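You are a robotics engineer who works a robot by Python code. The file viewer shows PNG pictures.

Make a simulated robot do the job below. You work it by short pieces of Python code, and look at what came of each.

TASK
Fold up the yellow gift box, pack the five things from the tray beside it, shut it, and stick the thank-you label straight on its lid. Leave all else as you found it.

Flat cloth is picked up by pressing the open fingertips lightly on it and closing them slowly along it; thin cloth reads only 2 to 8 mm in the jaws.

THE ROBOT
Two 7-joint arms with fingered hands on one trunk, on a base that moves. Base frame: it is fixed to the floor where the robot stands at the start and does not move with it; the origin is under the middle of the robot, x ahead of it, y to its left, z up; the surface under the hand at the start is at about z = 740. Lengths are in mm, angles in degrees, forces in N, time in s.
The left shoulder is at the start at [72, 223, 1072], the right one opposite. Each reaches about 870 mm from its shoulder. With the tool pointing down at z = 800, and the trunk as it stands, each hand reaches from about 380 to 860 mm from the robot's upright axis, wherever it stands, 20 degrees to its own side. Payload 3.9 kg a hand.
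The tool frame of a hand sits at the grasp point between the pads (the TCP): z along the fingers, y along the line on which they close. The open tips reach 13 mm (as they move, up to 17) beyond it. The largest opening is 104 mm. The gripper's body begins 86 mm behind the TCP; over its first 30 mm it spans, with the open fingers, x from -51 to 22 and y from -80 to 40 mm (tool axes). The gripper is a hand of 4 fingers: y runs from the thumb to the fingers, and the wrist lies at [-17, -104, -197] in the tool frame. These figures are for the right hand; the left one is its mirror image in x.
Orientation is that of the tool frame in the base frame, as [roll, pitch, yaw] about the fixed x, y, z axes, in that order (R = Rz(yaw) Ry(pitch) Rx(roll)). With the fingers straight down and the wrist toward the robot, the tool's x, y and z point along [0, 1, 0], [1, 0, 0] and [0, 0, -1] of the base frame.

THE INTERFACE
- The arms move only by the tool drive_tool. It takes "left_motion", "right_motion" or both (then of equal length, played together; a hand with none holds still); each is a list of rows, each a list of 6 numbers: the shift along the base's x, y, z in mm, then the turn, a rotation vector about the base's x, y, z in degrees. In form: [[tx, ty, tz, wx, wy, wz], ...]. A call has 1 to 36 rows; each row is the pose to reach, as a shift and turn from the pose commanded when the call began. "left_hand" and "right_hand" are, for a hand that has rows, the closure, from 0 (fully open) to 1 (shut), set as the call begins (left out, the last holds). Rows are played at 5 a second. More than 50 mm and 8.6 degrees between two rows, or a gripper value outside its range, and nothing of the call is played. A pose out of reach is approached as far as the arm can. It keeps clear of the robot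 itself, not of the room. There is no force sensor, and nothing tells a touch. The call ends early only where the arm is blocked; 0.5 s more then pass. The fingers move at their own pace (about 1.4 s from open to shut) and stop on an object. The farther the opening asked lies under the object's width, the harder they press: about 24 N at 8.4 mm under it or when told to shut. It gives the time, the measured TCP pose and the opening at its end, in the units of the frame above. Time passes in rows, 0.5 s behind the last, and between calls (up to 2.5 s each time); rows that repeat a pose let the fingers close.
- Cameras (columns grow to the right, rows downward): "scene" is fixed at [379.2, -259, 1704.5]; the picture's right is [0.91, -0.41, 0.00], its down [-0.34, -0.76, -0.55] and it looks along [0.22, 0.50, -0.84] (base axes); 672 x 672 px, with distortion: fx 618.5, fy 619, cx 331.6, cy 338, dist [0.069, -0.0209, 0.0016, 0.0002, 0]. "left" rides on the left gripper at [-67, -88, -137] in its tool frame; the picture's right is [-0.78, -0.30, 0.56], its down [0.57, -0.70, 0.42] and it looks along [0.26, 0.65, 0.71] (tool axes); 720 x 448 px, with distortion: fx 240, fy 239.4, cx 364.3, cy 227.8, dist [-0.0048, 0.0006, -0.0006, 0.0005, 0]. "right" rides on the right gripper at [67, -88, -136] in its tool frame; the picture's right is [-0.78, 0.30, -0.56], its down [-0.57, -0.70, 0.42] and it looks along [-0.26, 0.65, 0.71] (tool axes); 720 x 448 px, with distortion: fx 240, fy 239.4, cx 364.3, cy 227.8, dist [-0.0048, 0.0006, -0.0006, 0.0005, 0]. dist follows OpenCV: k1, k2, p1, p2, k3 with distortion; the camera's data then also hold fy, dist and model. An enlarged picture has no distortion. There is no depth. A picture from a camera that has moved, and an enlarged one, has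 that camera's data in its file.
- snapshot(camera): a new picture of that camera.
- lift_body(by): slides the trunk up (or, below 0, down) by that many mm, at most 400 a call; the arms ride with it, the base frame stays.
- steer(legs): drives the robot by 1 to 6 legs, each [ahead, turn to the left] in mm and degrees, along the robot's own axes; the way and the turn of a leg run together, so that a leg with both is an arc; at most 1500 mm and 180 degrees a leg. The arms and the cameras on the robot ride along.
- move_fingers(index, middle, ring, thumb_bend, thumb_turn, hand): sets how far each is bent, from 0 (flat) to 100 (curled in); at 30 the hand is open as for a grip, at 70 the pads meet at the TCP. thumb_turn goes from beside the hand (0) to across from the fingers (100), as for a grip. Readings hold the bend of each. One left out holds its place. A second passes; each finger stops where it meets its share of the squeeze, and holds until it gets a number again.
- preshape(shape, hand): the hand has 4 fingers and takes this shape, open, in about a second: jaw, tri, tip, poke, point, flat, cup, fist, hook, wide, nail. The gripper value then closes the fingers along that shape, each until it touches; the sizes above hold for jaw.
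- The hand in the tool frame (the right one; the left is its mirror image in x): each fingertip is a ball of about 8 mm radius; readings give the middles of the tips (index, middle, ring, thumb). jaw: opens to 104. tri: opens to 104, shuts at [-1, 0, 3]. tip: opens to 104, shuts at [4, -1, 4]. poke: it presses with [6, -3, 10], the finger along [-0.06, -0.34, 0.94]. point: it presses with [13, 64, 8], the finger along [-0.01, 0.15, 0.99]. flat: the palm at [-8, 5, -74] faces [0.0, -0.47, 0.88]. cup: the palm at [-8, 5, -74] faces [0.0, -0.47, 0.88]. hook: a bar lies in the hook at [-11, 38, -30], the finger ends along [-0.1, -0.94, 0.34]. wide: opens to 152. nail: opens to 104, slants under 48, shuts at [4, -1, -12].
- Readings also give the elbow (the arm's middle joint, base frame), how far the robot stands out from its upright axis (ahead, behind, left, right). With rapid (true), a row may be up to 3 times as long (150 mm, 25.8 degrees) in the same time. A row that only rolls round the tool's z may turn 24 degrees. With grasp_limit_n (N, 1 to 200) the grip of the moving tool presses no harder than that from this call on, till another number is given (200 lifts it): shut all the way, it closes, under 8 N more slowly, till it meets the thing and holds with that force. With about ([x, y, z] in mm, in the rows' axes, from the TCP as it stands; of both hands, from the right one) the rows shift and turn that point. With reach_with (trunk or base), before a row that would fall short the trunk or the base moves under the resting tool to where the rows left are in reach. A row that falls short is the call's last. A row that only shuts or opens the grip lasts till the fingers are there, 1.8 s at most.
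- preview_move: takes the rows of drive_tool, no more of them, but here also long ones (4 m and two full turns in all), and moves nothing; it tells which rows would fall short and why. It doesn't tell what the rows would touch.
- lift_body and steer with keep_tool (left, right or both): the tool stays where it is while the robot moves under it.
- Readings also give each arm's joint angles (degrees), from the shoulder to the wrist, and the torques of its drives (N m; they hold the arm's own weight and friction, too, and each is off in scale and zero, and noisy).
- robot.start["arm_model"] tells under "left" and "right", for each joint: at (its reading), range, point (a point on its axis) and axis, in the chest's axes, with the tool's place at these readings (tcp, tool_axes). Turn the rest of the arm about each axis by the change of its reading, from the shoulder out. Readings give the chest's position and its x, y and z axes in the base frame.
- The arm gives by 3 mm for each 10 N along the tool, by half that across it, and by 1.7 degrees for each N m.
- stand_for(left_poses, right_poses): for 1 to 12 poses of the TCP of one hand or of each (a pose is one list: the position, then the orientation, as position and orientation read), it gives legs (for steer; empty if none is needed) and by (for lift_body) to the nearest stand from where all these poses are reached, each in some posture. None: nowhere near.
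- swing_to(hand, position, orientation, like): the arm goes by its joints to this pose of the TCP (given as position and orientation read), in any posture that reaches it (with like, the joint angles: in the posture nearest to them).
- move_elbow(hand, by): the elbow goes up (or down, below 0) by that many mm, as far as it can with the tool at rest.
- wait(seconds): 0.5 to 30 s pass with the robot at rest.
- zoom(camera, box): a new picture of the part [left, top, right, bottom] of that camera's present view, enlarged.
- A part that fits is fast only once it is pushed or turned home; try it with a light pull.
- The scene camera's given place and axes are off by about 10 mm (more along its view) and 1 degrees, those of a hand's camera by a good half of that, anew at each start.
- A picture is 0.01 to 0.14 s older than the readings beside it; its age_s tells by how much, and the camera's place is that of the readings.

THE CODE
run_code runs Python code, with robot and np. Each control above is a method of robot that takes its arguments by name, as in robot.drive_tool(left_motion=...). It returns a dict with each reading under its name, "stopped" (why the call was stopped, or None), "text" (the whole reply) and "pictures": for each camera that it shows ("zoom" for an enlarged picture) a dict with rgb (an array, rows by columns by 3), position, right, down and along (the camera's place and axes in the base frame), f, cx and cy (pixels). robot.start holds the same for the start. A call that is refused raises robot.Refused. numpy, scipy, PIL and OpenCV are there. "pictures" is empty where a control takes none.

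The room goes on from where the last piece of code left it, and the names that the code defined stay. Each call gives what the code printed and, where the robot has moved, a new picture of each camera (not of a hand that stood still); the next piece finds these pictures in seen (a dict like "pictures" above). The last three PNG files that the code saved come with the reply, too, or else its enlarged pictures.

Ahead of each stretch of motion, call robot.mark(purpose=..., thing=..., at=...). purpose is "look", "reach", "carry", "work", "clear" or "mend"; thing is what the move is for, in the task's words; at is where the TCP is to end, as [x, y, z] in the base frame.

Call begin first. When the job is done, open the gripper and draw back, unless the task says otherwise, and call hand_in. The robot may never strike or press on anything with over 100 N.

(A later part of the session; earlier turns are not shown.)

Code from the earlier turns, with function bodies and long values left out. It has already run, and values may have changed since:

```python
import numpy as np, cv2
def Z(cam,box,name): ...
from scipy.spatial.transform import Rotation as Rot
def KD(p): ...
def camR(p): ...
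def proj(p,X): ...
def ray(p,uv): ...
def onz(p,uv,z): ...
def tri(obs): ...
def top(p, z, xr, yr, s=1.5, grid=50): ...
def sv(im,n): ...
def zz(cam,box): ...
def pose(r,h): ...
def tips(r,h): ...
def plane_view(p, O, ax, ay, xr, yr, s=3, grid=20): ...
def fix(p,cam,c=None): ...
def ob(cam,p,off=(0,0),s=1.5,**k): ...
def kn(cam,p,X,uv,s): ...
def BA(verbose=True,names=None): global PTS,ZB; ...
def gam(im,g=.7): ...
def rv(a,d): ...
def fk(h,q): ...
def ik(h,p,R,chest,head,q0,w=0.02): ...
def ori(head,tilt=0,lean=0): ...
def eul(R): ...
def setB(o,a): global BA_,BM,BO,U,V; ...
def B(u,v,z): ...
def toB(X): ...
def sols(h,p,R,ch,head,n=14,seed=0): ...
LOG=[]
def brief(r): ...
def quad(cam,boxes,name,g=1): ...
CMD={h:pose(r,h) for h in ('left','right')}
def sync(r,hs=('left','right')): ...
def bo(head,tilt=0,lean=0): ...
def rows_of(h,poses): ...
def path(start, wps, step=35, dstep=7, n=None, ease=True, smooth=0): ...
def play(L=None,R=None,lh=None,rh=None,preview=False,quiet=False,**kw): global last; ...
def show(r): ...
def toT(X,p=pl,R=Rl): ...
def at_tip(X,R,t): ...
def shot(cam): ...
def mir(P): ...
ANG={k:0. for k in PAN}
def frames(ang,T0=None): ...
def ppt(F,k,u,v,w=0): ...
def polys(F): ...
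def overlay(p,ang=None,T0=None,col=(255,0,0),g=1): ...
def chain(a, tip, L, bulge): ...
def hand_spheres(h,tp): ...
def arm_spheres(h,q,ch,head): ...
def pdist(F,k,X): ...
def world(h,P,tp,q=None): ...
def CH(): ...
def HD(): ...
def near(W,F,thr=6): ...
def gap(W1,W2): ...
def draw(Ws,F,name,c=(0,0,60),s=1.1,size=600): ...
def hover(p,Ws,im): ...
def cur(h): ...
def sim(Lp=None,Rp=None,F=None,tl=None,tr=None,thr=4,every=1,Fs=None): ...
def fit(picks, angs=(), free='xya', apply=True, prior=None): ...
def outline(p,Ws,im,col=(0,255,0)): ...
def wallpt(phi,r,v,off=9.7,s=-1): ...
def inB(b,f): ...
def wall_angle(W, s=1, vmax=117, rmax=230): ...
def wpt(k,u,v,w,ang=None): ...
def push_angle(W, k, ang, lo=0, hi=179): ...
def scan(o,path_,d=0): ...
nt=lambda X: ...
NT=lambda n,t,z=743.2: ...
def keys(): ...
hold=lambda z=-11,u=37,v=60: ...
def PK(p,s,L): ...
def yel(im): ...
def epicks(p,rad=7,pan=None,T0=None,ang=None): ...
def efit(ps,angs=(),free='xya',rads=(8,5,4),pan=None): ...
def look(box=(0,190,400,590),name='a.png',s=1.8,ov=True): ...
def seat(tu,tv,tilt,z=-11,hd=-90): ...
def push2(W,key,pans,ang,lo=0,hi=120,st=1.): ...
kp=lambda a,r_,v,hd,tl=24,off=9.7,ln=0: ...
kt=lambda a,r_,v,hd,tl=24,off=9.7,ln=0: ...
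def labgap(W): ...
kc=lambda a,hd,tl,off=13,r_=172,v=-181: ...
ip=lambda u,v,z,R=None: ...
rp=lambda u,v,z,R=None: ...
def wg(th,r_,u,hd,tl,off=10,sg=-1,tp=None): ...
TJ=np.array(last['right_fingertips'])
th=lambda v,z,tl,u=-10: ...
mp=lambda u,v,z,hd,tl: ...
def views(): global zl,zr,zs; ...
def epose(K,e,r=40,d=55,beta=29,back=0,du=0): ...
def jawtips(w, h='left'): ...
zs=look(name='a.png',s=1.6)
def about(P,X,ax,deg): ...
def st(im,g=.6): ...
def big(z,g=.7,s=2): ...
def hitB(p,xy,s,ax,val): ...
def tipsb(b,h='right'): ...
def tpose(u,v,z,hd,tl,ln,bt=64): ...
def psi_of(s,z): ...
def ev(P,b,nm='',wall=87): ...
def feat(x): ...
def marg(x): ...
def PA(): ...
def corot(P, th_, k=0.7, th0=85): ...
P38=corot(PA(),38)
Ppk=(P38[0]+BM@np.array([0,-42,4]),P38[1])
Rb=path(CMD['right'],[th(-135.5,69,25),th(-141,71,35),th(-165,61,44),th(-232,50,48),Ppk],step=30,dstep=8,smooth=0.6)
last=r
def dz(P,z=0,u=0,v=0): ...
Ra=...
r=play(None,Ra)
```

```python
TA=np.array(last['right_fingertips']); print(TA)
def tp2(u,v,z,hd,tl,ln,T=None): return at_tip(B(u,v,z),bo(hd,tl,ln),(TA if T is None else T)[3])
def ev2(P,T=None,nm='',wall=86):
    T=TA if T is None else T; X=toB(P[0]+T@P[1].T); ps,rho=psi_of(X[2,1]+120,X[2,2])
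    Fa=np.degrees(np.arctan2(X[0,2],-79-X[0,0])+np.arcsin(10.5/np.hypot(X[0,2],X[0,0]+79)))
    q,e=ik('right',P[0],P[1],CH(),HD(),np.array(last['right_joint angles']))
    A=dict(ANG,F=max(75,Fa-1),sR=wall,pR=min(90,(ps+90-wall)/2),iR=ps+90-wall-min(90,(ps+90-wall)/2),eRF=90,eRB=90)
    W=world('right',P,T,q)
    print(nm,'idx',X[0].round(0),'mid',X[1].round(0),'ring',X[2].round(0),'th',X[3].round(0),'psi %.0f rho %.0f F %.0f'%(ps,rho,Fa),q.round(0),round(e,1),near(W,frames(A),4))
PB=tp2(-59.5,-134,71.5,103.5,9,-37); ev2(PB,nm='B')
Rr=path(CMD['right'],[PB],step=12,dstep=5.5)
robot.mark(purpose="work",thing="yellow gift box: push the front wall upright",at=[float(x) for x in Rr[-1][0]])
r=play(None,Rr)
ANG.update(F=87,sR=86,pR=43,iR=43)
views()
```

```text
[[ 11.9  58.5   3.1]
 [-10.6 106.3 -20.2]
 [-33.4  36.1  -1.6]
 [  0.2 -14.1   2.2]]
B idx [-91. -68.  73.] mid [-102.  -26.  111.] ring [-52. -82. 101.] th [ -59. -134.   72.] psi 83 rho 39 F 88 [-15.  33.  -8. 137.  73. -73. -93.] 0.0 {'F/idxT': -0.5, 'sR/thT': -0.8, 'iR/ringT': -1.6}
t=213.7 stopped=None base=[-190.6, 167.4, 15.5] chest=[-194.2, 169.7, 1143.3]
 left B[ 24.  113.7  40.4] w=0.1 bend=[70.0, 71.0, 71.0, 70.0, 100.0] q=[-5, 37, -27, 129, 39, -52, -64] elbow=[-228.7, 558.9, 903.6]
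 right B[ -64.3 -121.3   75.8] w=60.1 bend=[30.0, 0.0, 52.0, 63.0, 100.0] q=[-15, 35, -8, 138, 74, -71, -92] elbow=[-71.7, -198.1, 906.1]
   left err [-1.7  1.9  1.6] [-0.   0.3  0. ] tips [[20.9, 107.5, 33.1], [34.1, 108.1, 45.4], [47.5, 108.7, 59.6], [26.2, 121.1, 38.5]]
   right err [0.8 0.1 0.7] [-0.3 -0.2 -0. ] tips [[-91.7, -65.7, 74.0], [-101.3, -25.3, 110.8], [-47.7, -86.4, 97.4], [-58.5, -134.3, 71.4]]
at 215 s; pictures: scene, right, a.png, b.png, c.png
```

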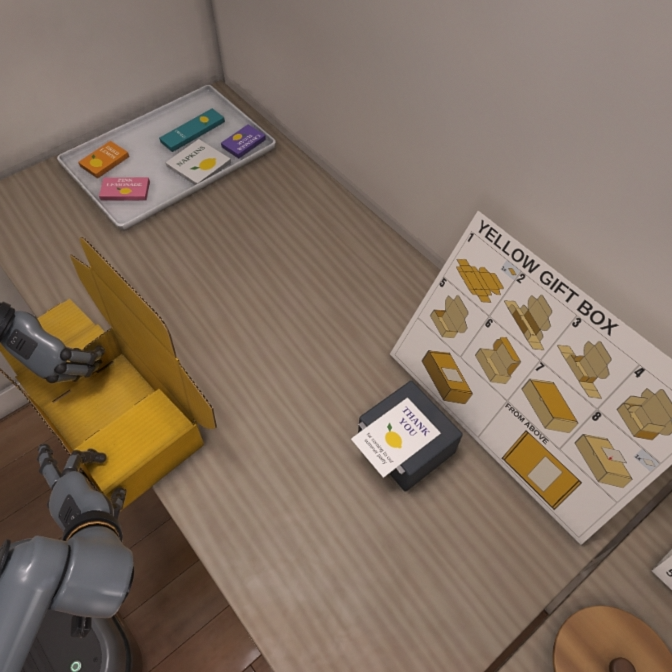

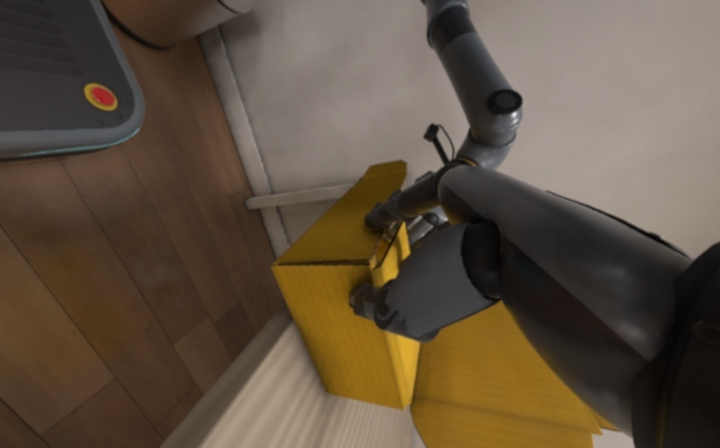

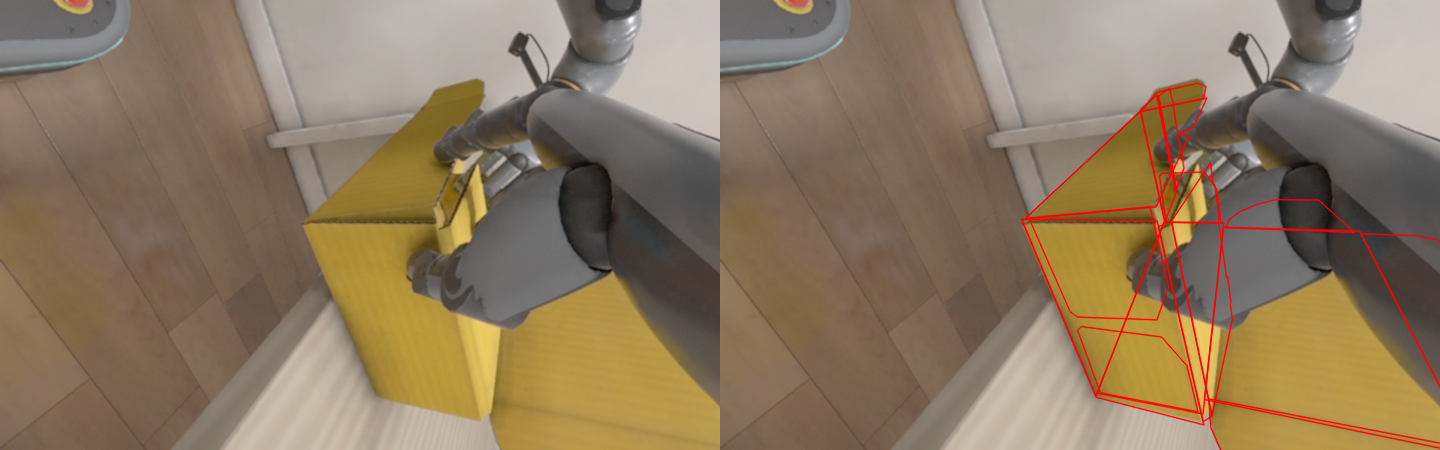

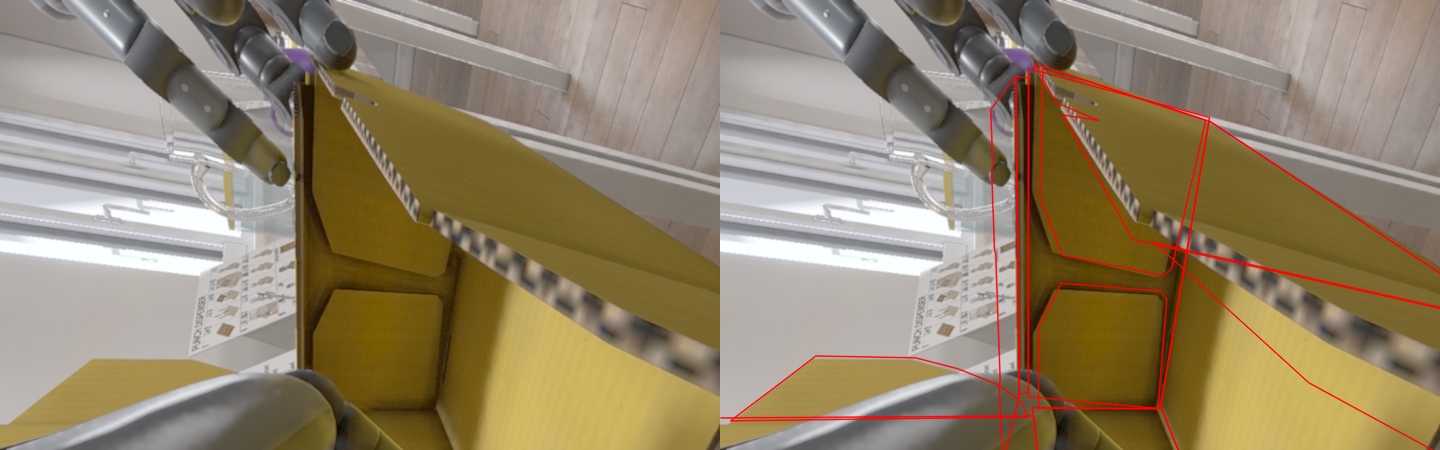

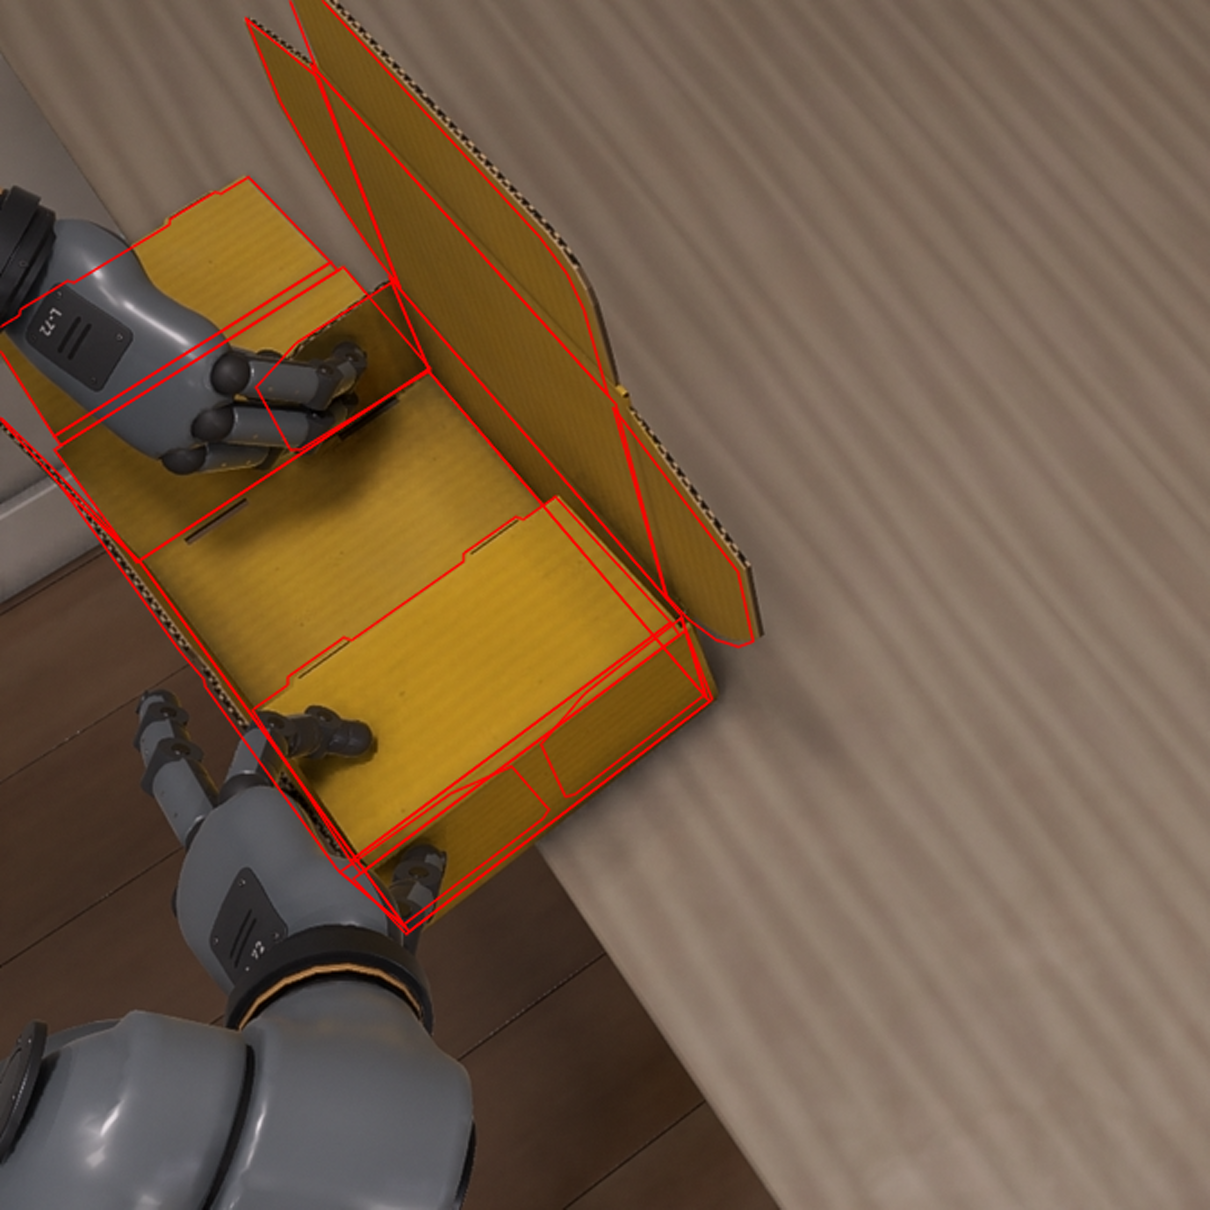

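```python
efit([zs],angs=('K','F'),free='xya',rads=(4,3),pan=['K','lid','tuck','dL','dR','iL','sL','F'])
TA=np.array(last['right_fingertips']); print(TA)
ev2(CMD['right'],nm='now')
PC1=tp2(-62,-133.5,66,103,8,-25); ev2(PC1,nm='C1')
PC2=tp2(-62,-133,60,104,7,-12); ev2(PC2,nm='C2')
```

```text
n,t [322.2 221.5] head 4.0 zrp [0. 0. 0.] {'K': 87.2, 'F': 87.0} med res 0.73 {'K': 4, 'tuck': 19, 'dL': 13, 'dR': 13, 'iL': 13, 'sL': 10}
[[ 11.8  60.8   2.5]
 [-10.6 106.3 -20.2]
 [-32.5  30.    2. ]
 [  0.6 -14.6   2.9]]
now idx [-95. -64.  74.] mid [-104.  -24.  111.] ring [-51. -86.  97.] th [ -62. -133.   71.] psi 89 rho 34 F 86 [-15.  35.  -8. 137.  74. -71. -92.] 0.0 {'F/idxT': -0.5, 'sR/thT': -1.4, 'iR/ringT': -1.5}
C1 idx [-93. -64.  71.] mid [-95. -21. 107.] ring [-46. -85.  86.] th [ -62. -133.   66.] psi 105 rho 33 F 87 [ -7.  37. -11. 134.  75. -78. -80.] 0.0 {'F/idxM': 2.1, 'F/idxT': -0.5, 'sR/thT': -0.9, 'iR/ringT': -1.0}
C2 idx [-93. -64.  67.] mid [-87. -19.  99.] ring [-43. -83.  73.] th [ -62. -133.   60.] psi 124 rho 36 F 87 [  3.  37. -14. 127.  78. -87. -69.] 0.0 {'F/idxM': -1.4, 'F/idxT': -1.4, 'sR/thT': -1.0, 'iR/ringT': -0.0}
at 215 s; pictures: none, as the robot has not moved
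```

```python
def err(h='right'):
    p,R=pose(last,h); return toB(p)-toB(CMD[h][0]),np.degrees(Rot.from_matrix(R@CMD[h][1].T).magnitude())
PC1=tp2(-61,-133.5,66,103,8,-25); PC2=tp2(-61.5,-133,60,104,7,-12)
robot.mark(purpose="work",thing="yellow gift box: roll the right inner flap over the ears",at=[float(x) for x in PC2[0]])
r=play(None,path(CMD['right'],[PC1],step=8,dstep=4.5,ease=False))
e,a=err(); print(e,a)
if e[2]<2.5 and a<0.8:
    r=play(None,path(CMD['right'],[PC2],step=8,dstep=4.5,ease=False))
ANG.update(F=89,sR=86,pR=62,iR=66)
views()
```

```text
t=216.1 stopped=None base=[-190.6, 167.4, 15.5] chest=[-194.4, 169.8, 1143.4]
 left B[ 23.5 114.   40.4] w=0.1 bend=[70.0, 71.0, 71.0, 70.0, 100.0] q=[-5, 37, -27, 129, 39, -52, -64] elbow=[-228.7, 558.9, 903.6]
 right B[ -65.9 -121.2   72.3] w=52.7 bend=[34.0, 0.0, 49.0, 67.0, 100.0] q=[-6, 37, -11, 134, 75, -78, -80] elbow=[-22.0, -192.3, 911.5]
   left err [-1.8  2.1  1.6] [-0.   0.3  0.1] tips [[20.3, 107.9, 33.1], [33.6, 108.3, 45.4], [46.9, 108.8, 59.6], [25.7, 121.4, 38.5]]
   right err [-0.2 -1.1  1.6] [-0.3 -0.4  0.3] tips [[-88.6, -73.8, 69.3], [-94.7, -22.5, 107.6], [-46.1, -81.1, 90.0], [-59.9, -134.7, 67.4]]
[-0.2 -1.1  1.6] 0.5781805290236227
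t=217.1 stopped=None base=[-190.6, 167.4, 15.5] chest=[-194.0, 169.9, 1143.4]
 left B[ 23.6 113.7  40.4] w=0.1 bend=[70.0, 71.0, 71.0, 70.0, 100.0] q=[-5, 37, -27, 129, 39, -52, -64] elbow=[-228.7, 558.9, 903.6]
 right B[ -64.7 -120.3   65.4] w=57.0 bend=[31.0, 0.0, 49.0, 66.0, 100.0] q=[3, 38, -15, 128, 79, -86, -69] elbow=[19.8, -179.1, 911.0]
   left err [-1.7  1.8  1.6] [-0.   0.3  0.1] tips [[20.5, 107.5, 33.1], [33.8, 108.0, 45.4], [47.1, 108.4, 59.6], [25.9, 121.1, 38.5]]
   right err [ 0.6 -1.   0.7] [-0.2 -0.3  0.3] tips [[-92.1, -66.6, 67.8], [-87.0, -19.5, 99.4], [-43.8, -79.2, 75.2], [-61.6, -131.3, 62.7]]
at 217 s; pictures: scene, right, a.png, b.png, c.png
```

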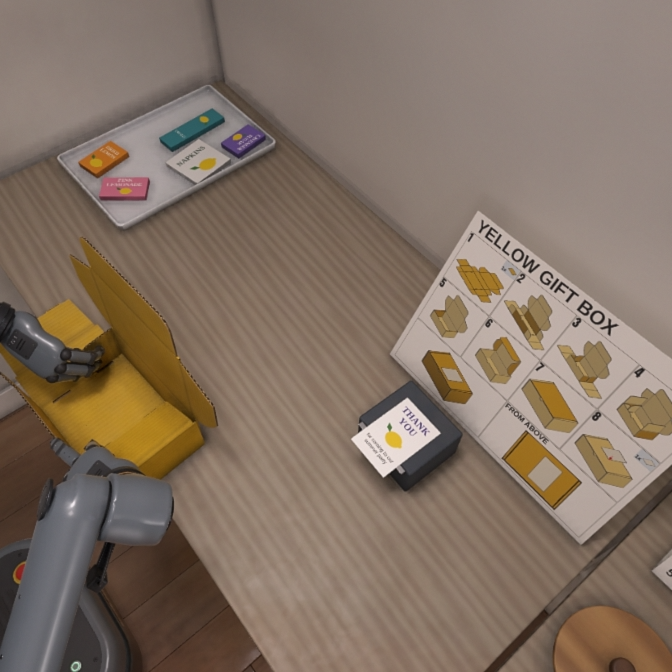

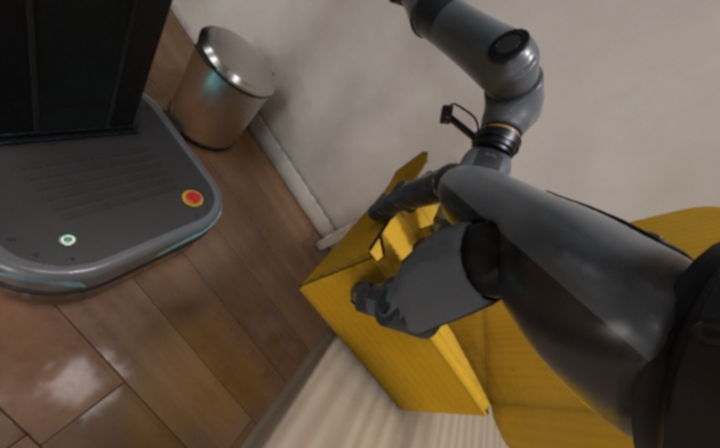

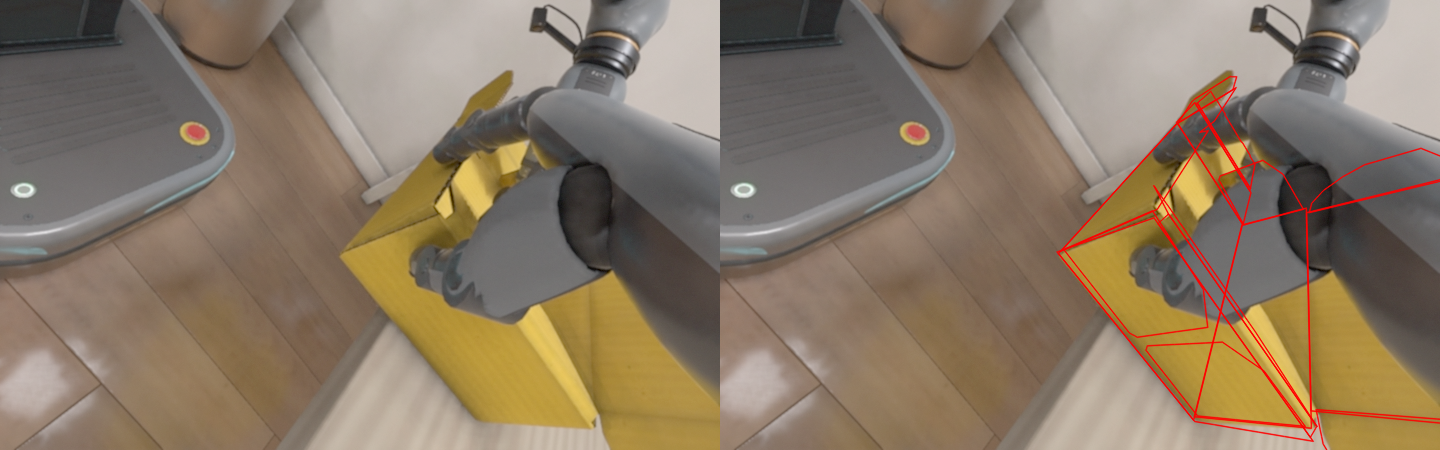

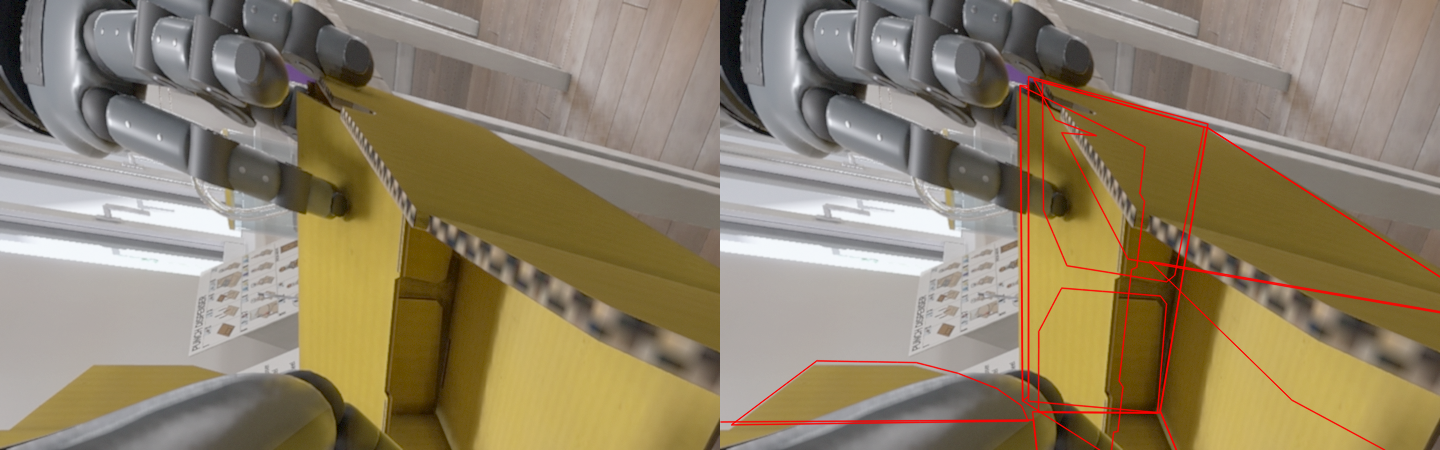

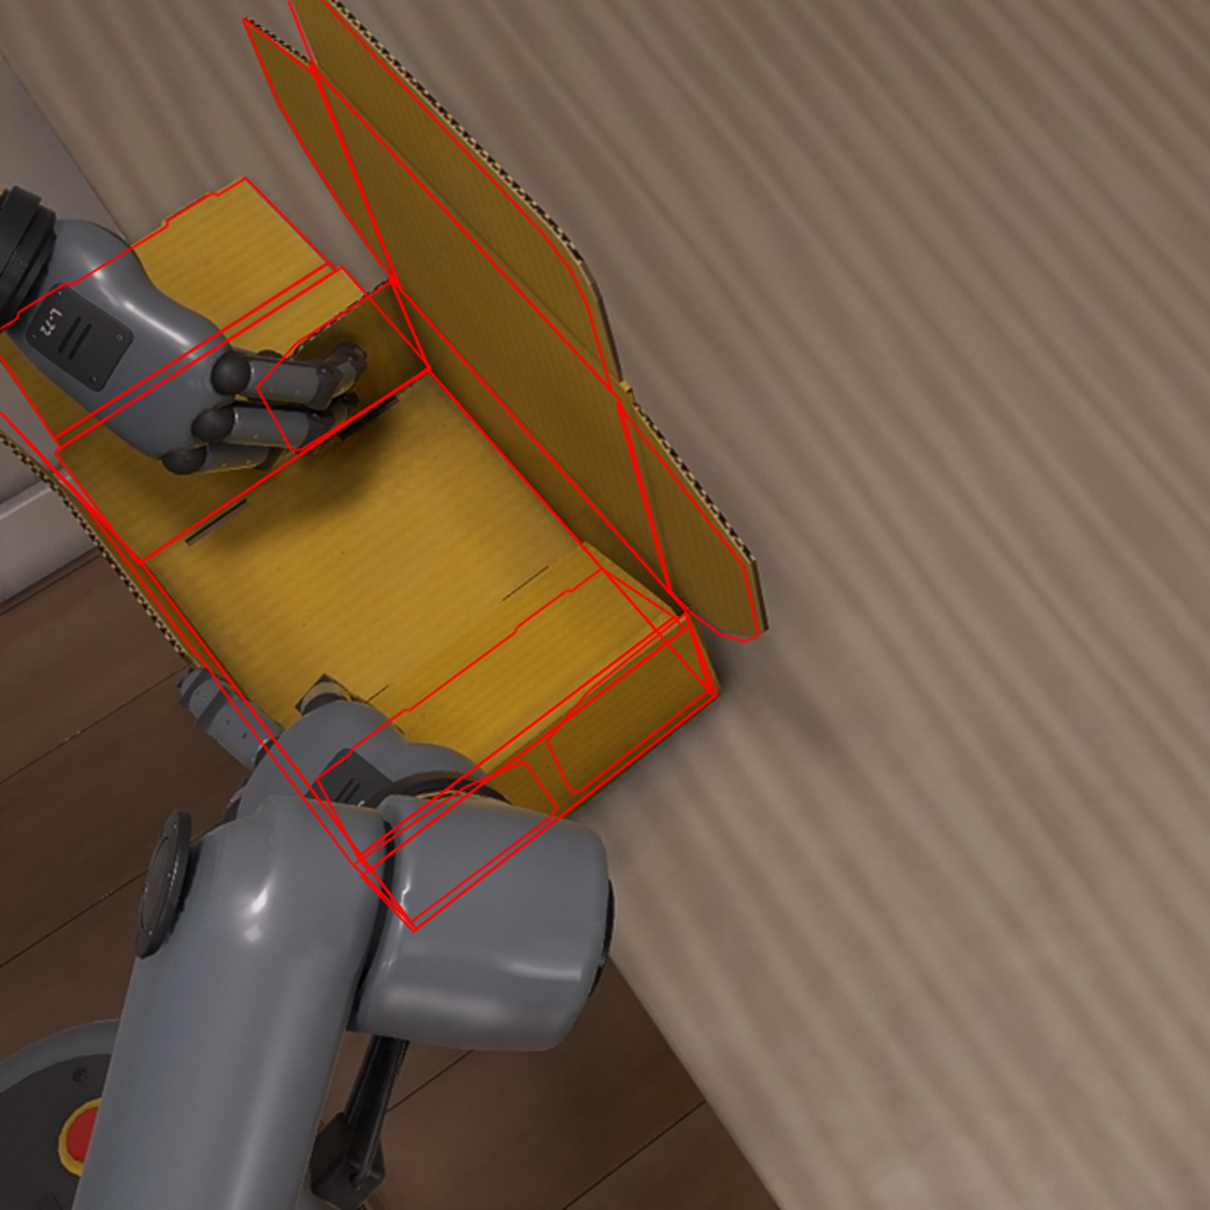

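```python
def mf(hand,**k):
    global last
    r=robot.move_fingers(hand=hand,**k); last=r; LOG.append(r); show(r); return r
r=mf('right',ring=62)
TA=np.array(last['right_fingertips']); print(TA)
PD=tp2(-61.5,-132.5,54,105,7,-7); ev2(PD,nm='D')
e,a=err(); print(e,a)
if abs(e).max()<3 and a<1:
    r=play(None,path(CMD['right'],[PD],step=5,dstep=3,ease=False))
ANG.update(F=88,sR=88,pR=76,iR=78)
views()
```

```text
t=218.4 stopped=None base=[-190.6, 167.4, 15.5] chest=[-194.2, 169.8, 1143.3]
 left B[ 23.5 113.6  40.5] w=0.1 bend=[70.0, 71.0, 71.0, 70.0, 100.0] q=[-5, 37, -27, 129, 39, -52, -64] elbow=[-228.7, 558.9, 903.6]
 right B[ -64.7 -119.9   63.7] w=60.1 bend=[30.0, 0.0, 55.0, 65.0, 100.0] q=[3, 38, -15, 128, 79, -86, -69] elbow=[21.4, -181.5, 914.3]
   left err [-1.8  1.7  1.7] [-0.   0.3  0. ] tips [[20.4, 107.5, 33.2], [33.6, 107.9, 45.5], [47.0, 108.3, 59.7], [25.8, 121.0, 38.6]]
   right err [ 0.6 -0.5 -1. ] [-0.2 -0.3  0.3] tips [[-91.0, -67.1, 65.1], [-87.0, -19.1, 97.7], [-41.5, -86.5, 72.6], [-59.5, -134.2, 59.4]]
[[ 11.7  57.7   2.8]
 [-10.6 106.3 -20.2]
 [-32.   26.6   0.9]
 [ -0.6 -15.6   2.7]]
D idx [-93. -66.  61.] mid [-87. -17.  93.] ring [-43. -84.  65.] th [ -62. -132.   54.] psi 136 rho 37 F 87 [  6.  38. -17. 124.  81. -89. -67.] 0.0 {'F/idxM': -1.9, 'F/idxT': -1.9, 'F/midT': 3.2, 'sR/thT': -1.1, 'iR/ringT': 0.8}
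[ 0.6 -0.5 -1. ] 0.49403743067220157
t=219.4 stopped=None base=[-190.6, 167.4, 15.5] chest=[-194.3, 169.9, 1143.3]
 left B[ 23.6 113.9  40.5] w=0.1 bend=[70.0, 71.0, 71.0, 70.0, 100.0] q=[-5, 37, -27, 129, 39, -52, -64] elbow=[-228.7, 558.9, 903.6]
 right B[ -65.9 -118.9   58.9] w=63.9 bend=[30.0, 0.0, 56.0, 67.0, 100.0] q=[6, 38, -16, 124, 81, -89, -67] elbow=[38.6, -173.7, 914.4]
   left err [-1.7  2.   1.7] [-0.1  0.1  0.1] tips [[20.5, 107.7, 33.2], [33.7, 108.2, 45.5], [47.0, 108.6, 59.8], [25.9, 121.3, 38.6]]
   right err [ 0.7 -0.7  0.4] [ 0.1 -0.3  0.3] tips [[-92.8, -66.5, 61.6], [-87.0, -17.8, 93.0], [-42.6, -85.4, 64.7], [-60.1, -136.3, 51.9]]
at 219 s; pictures: scene, right, a.png, b.png, c.png
```

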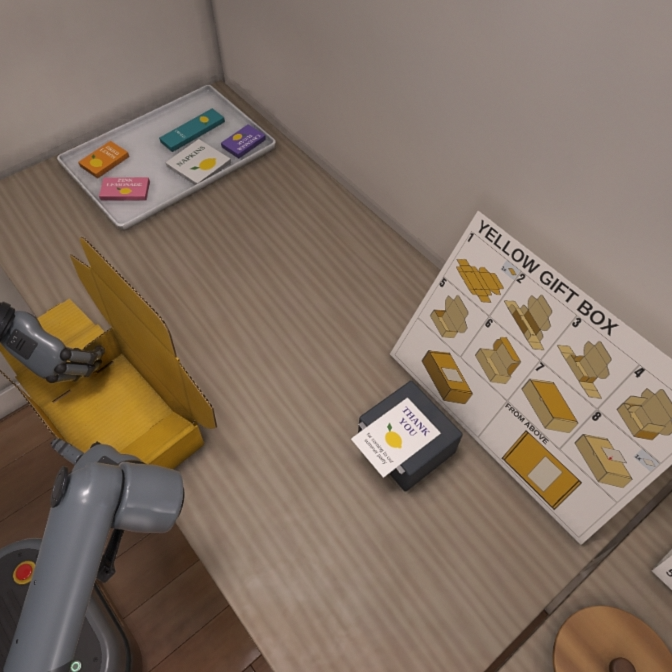

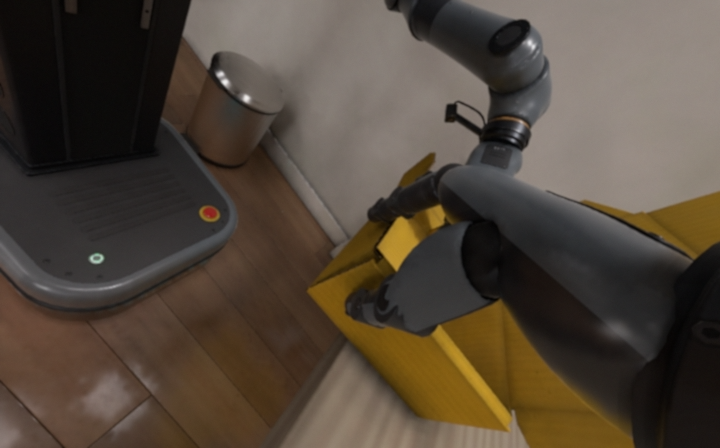

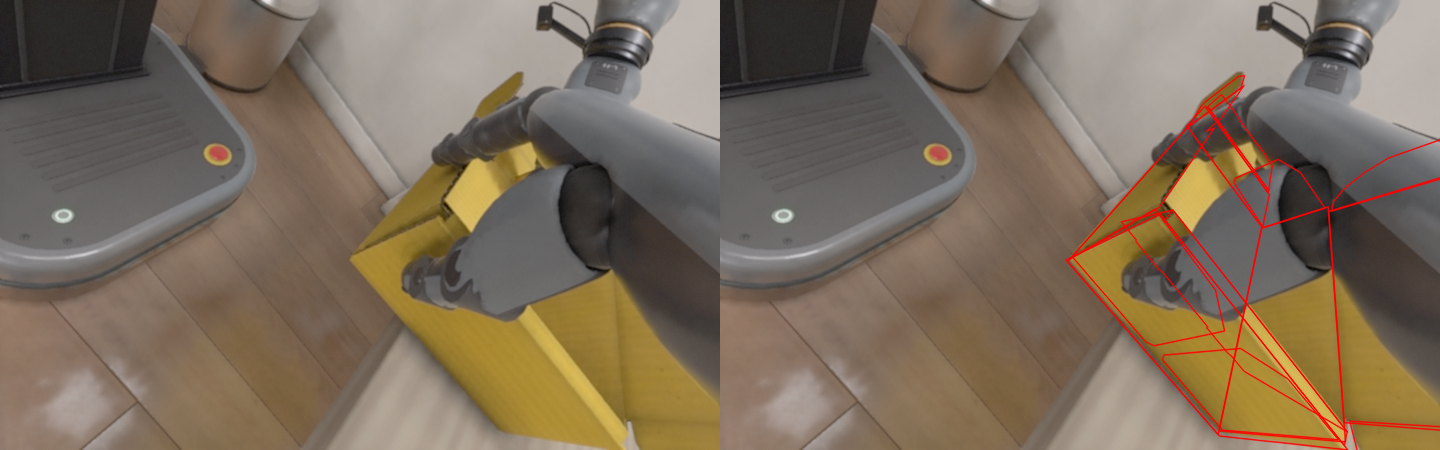

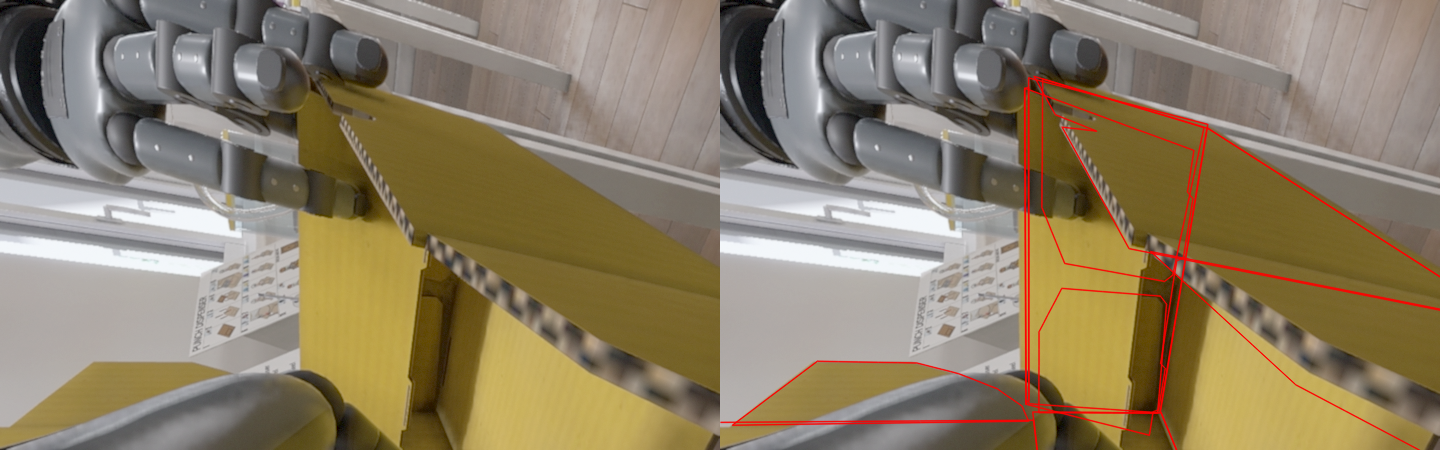

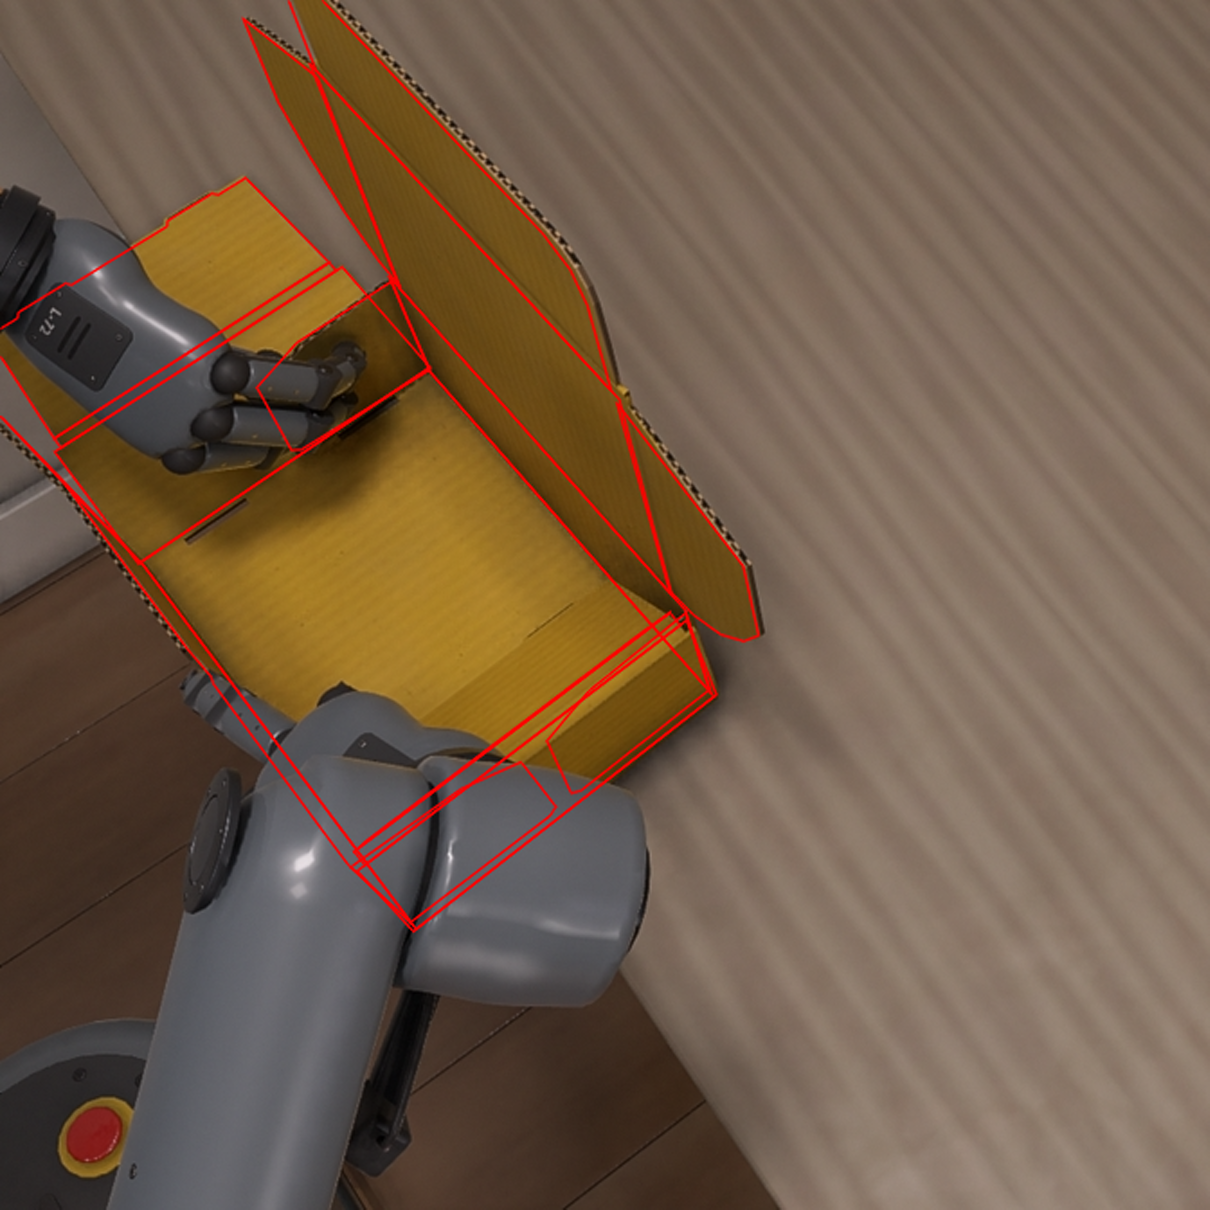

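```python
robot.mark(purpose="work",thing="yellow gift box: press the right inner flap home",at=[float(x) for x in CMD['right'][0]])
r=mf('right',ring=82,thumb_bend=69)
print(last['right_fingertips'])
ANG.update(F=88,sR=88,pR=80,iR=85)
views()
```

```text
t=220.4 stopped=None base=[-190.6, 167.4, 15.5] chest=[-194.2, 169.6, 1143.3]
 left B[ 23.7 113.8  40.6] w=0.1 bend=[70.0, 71.0, 71.0, 70.0, 100.0] q=[-5, 37, -27, 129, 39, -52, -64] elbow=[-228.7, 558.9, 903.6]
 right B[ -67.1 -119.    58.5] w=53.4 bend=[31.0, 0.0, 56.0, 69.0, 100.0] q=[6, 38, -17, 124, 81, -89, -67] elbow=[38.6, -173.7, 914.4]
   left err [-1.6  2.   1.8] [-0.1  0.2 -0. ] tips [[20.5, 107.7, 33.3], [33.8, 108.1, 45.6], [47.1, 108.6, 59.8], [26.0, 121.2, 38.7]]
   right err [-0.5 -0.9  0. ] [-0.2 -0.1  0.5] tips [[-94.9, -67.0, 61.2], [-88.4, -17.9, 92.2], [-42.9, -87.8, 63.1], [-63.1, -128.1, 55.6]]
[[12.5, 57.7, 2.6], [-10.6, 106.3, -20.2], [-32.0, 23.5, 2.1], [-1.0, -10.1, 1.9]]
at 221 s; pictures: scene, right, a.png, b.png, c.png
```

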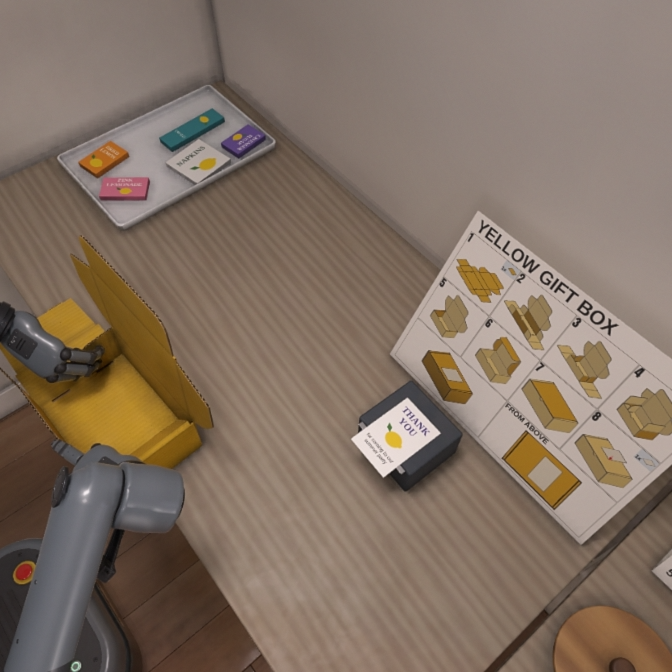

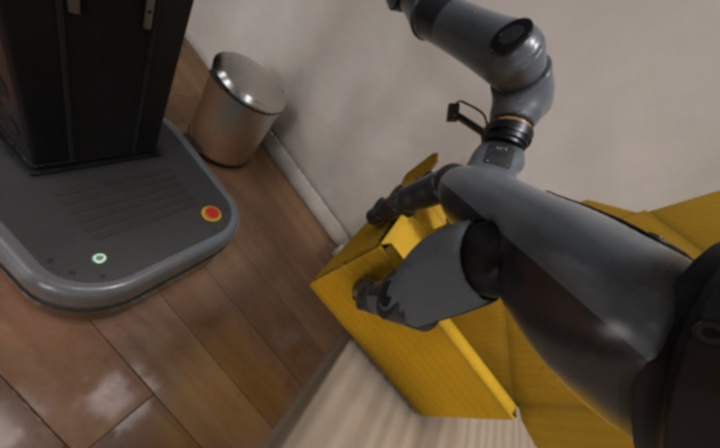

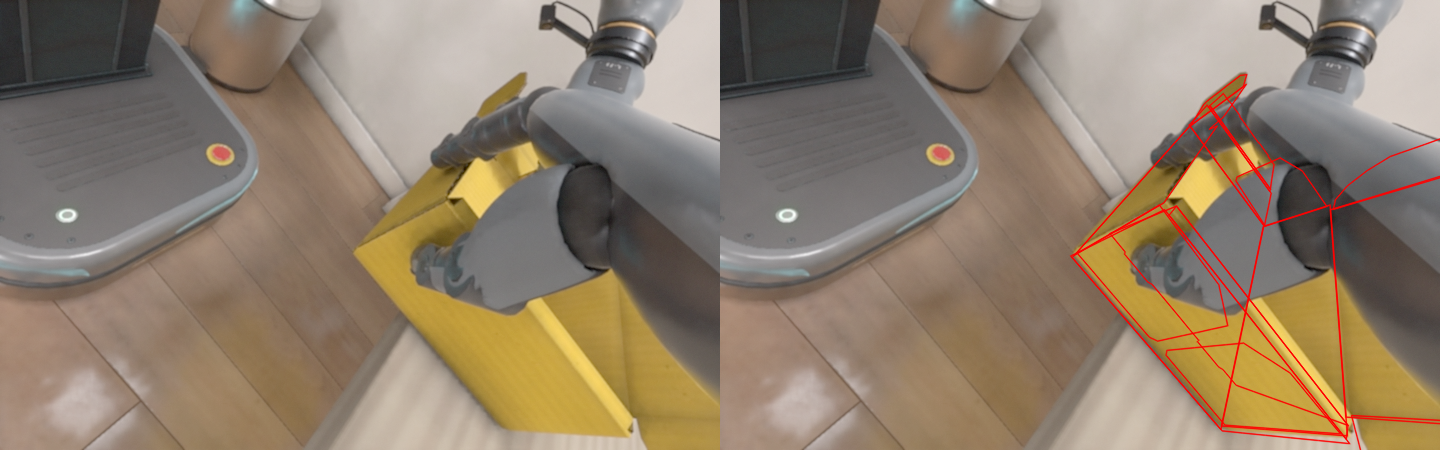

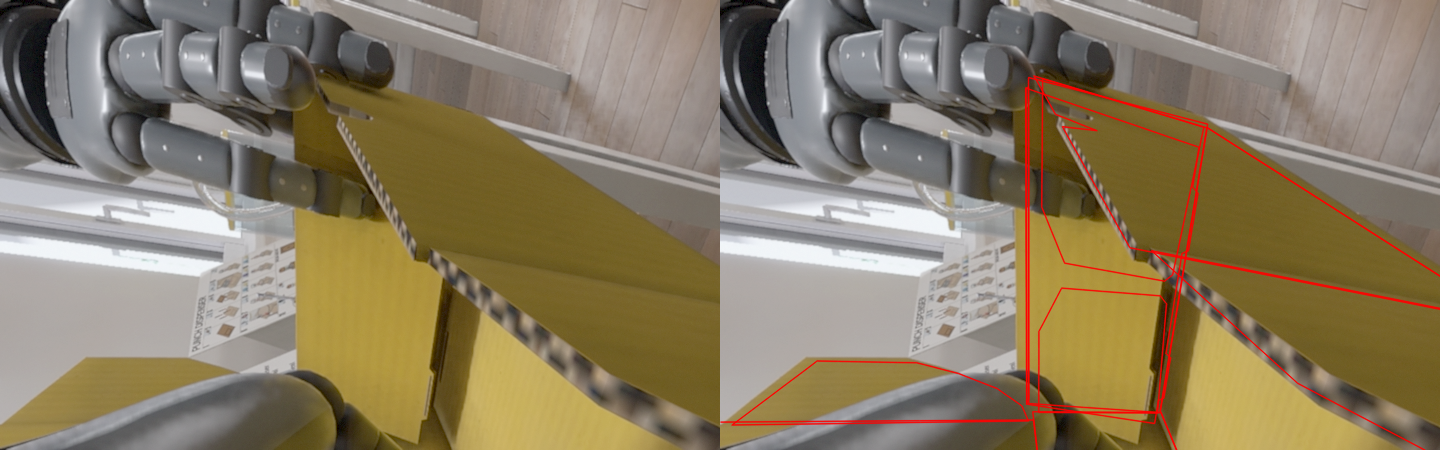

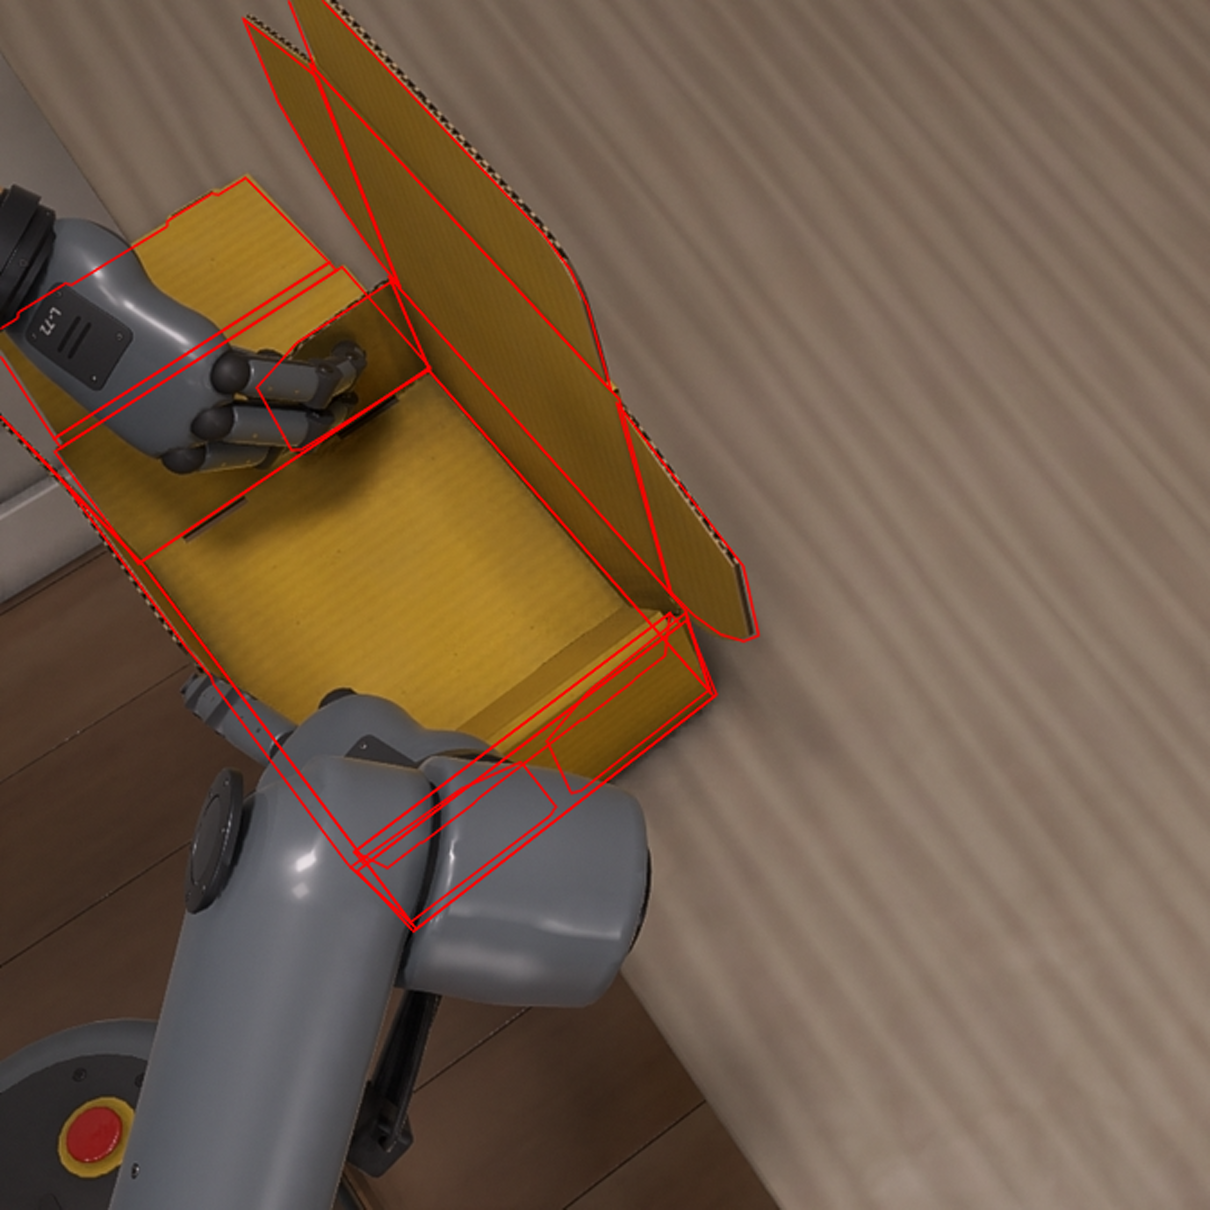

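```python
s_=robot.snapshot(camera='left'); print(s_['text'][:1500])
z1=fix(zz('left',[240,30,400,190]),'left'); sv(big(z1,.7),'a.png')
z2=fix(zz('scene',[120,390,240,510]),'scene'); sv(cv2.resize(st(z2['rgb'],.8),None,fx=1.5,fy=1.5),'b.png')
z3=fix(zz('right',[300,200,540,430]),'right'); sv(big(z3,.8),'c.png')
```

```text
taken
at 221 s; pictures: a.png, b.png, c.png
```

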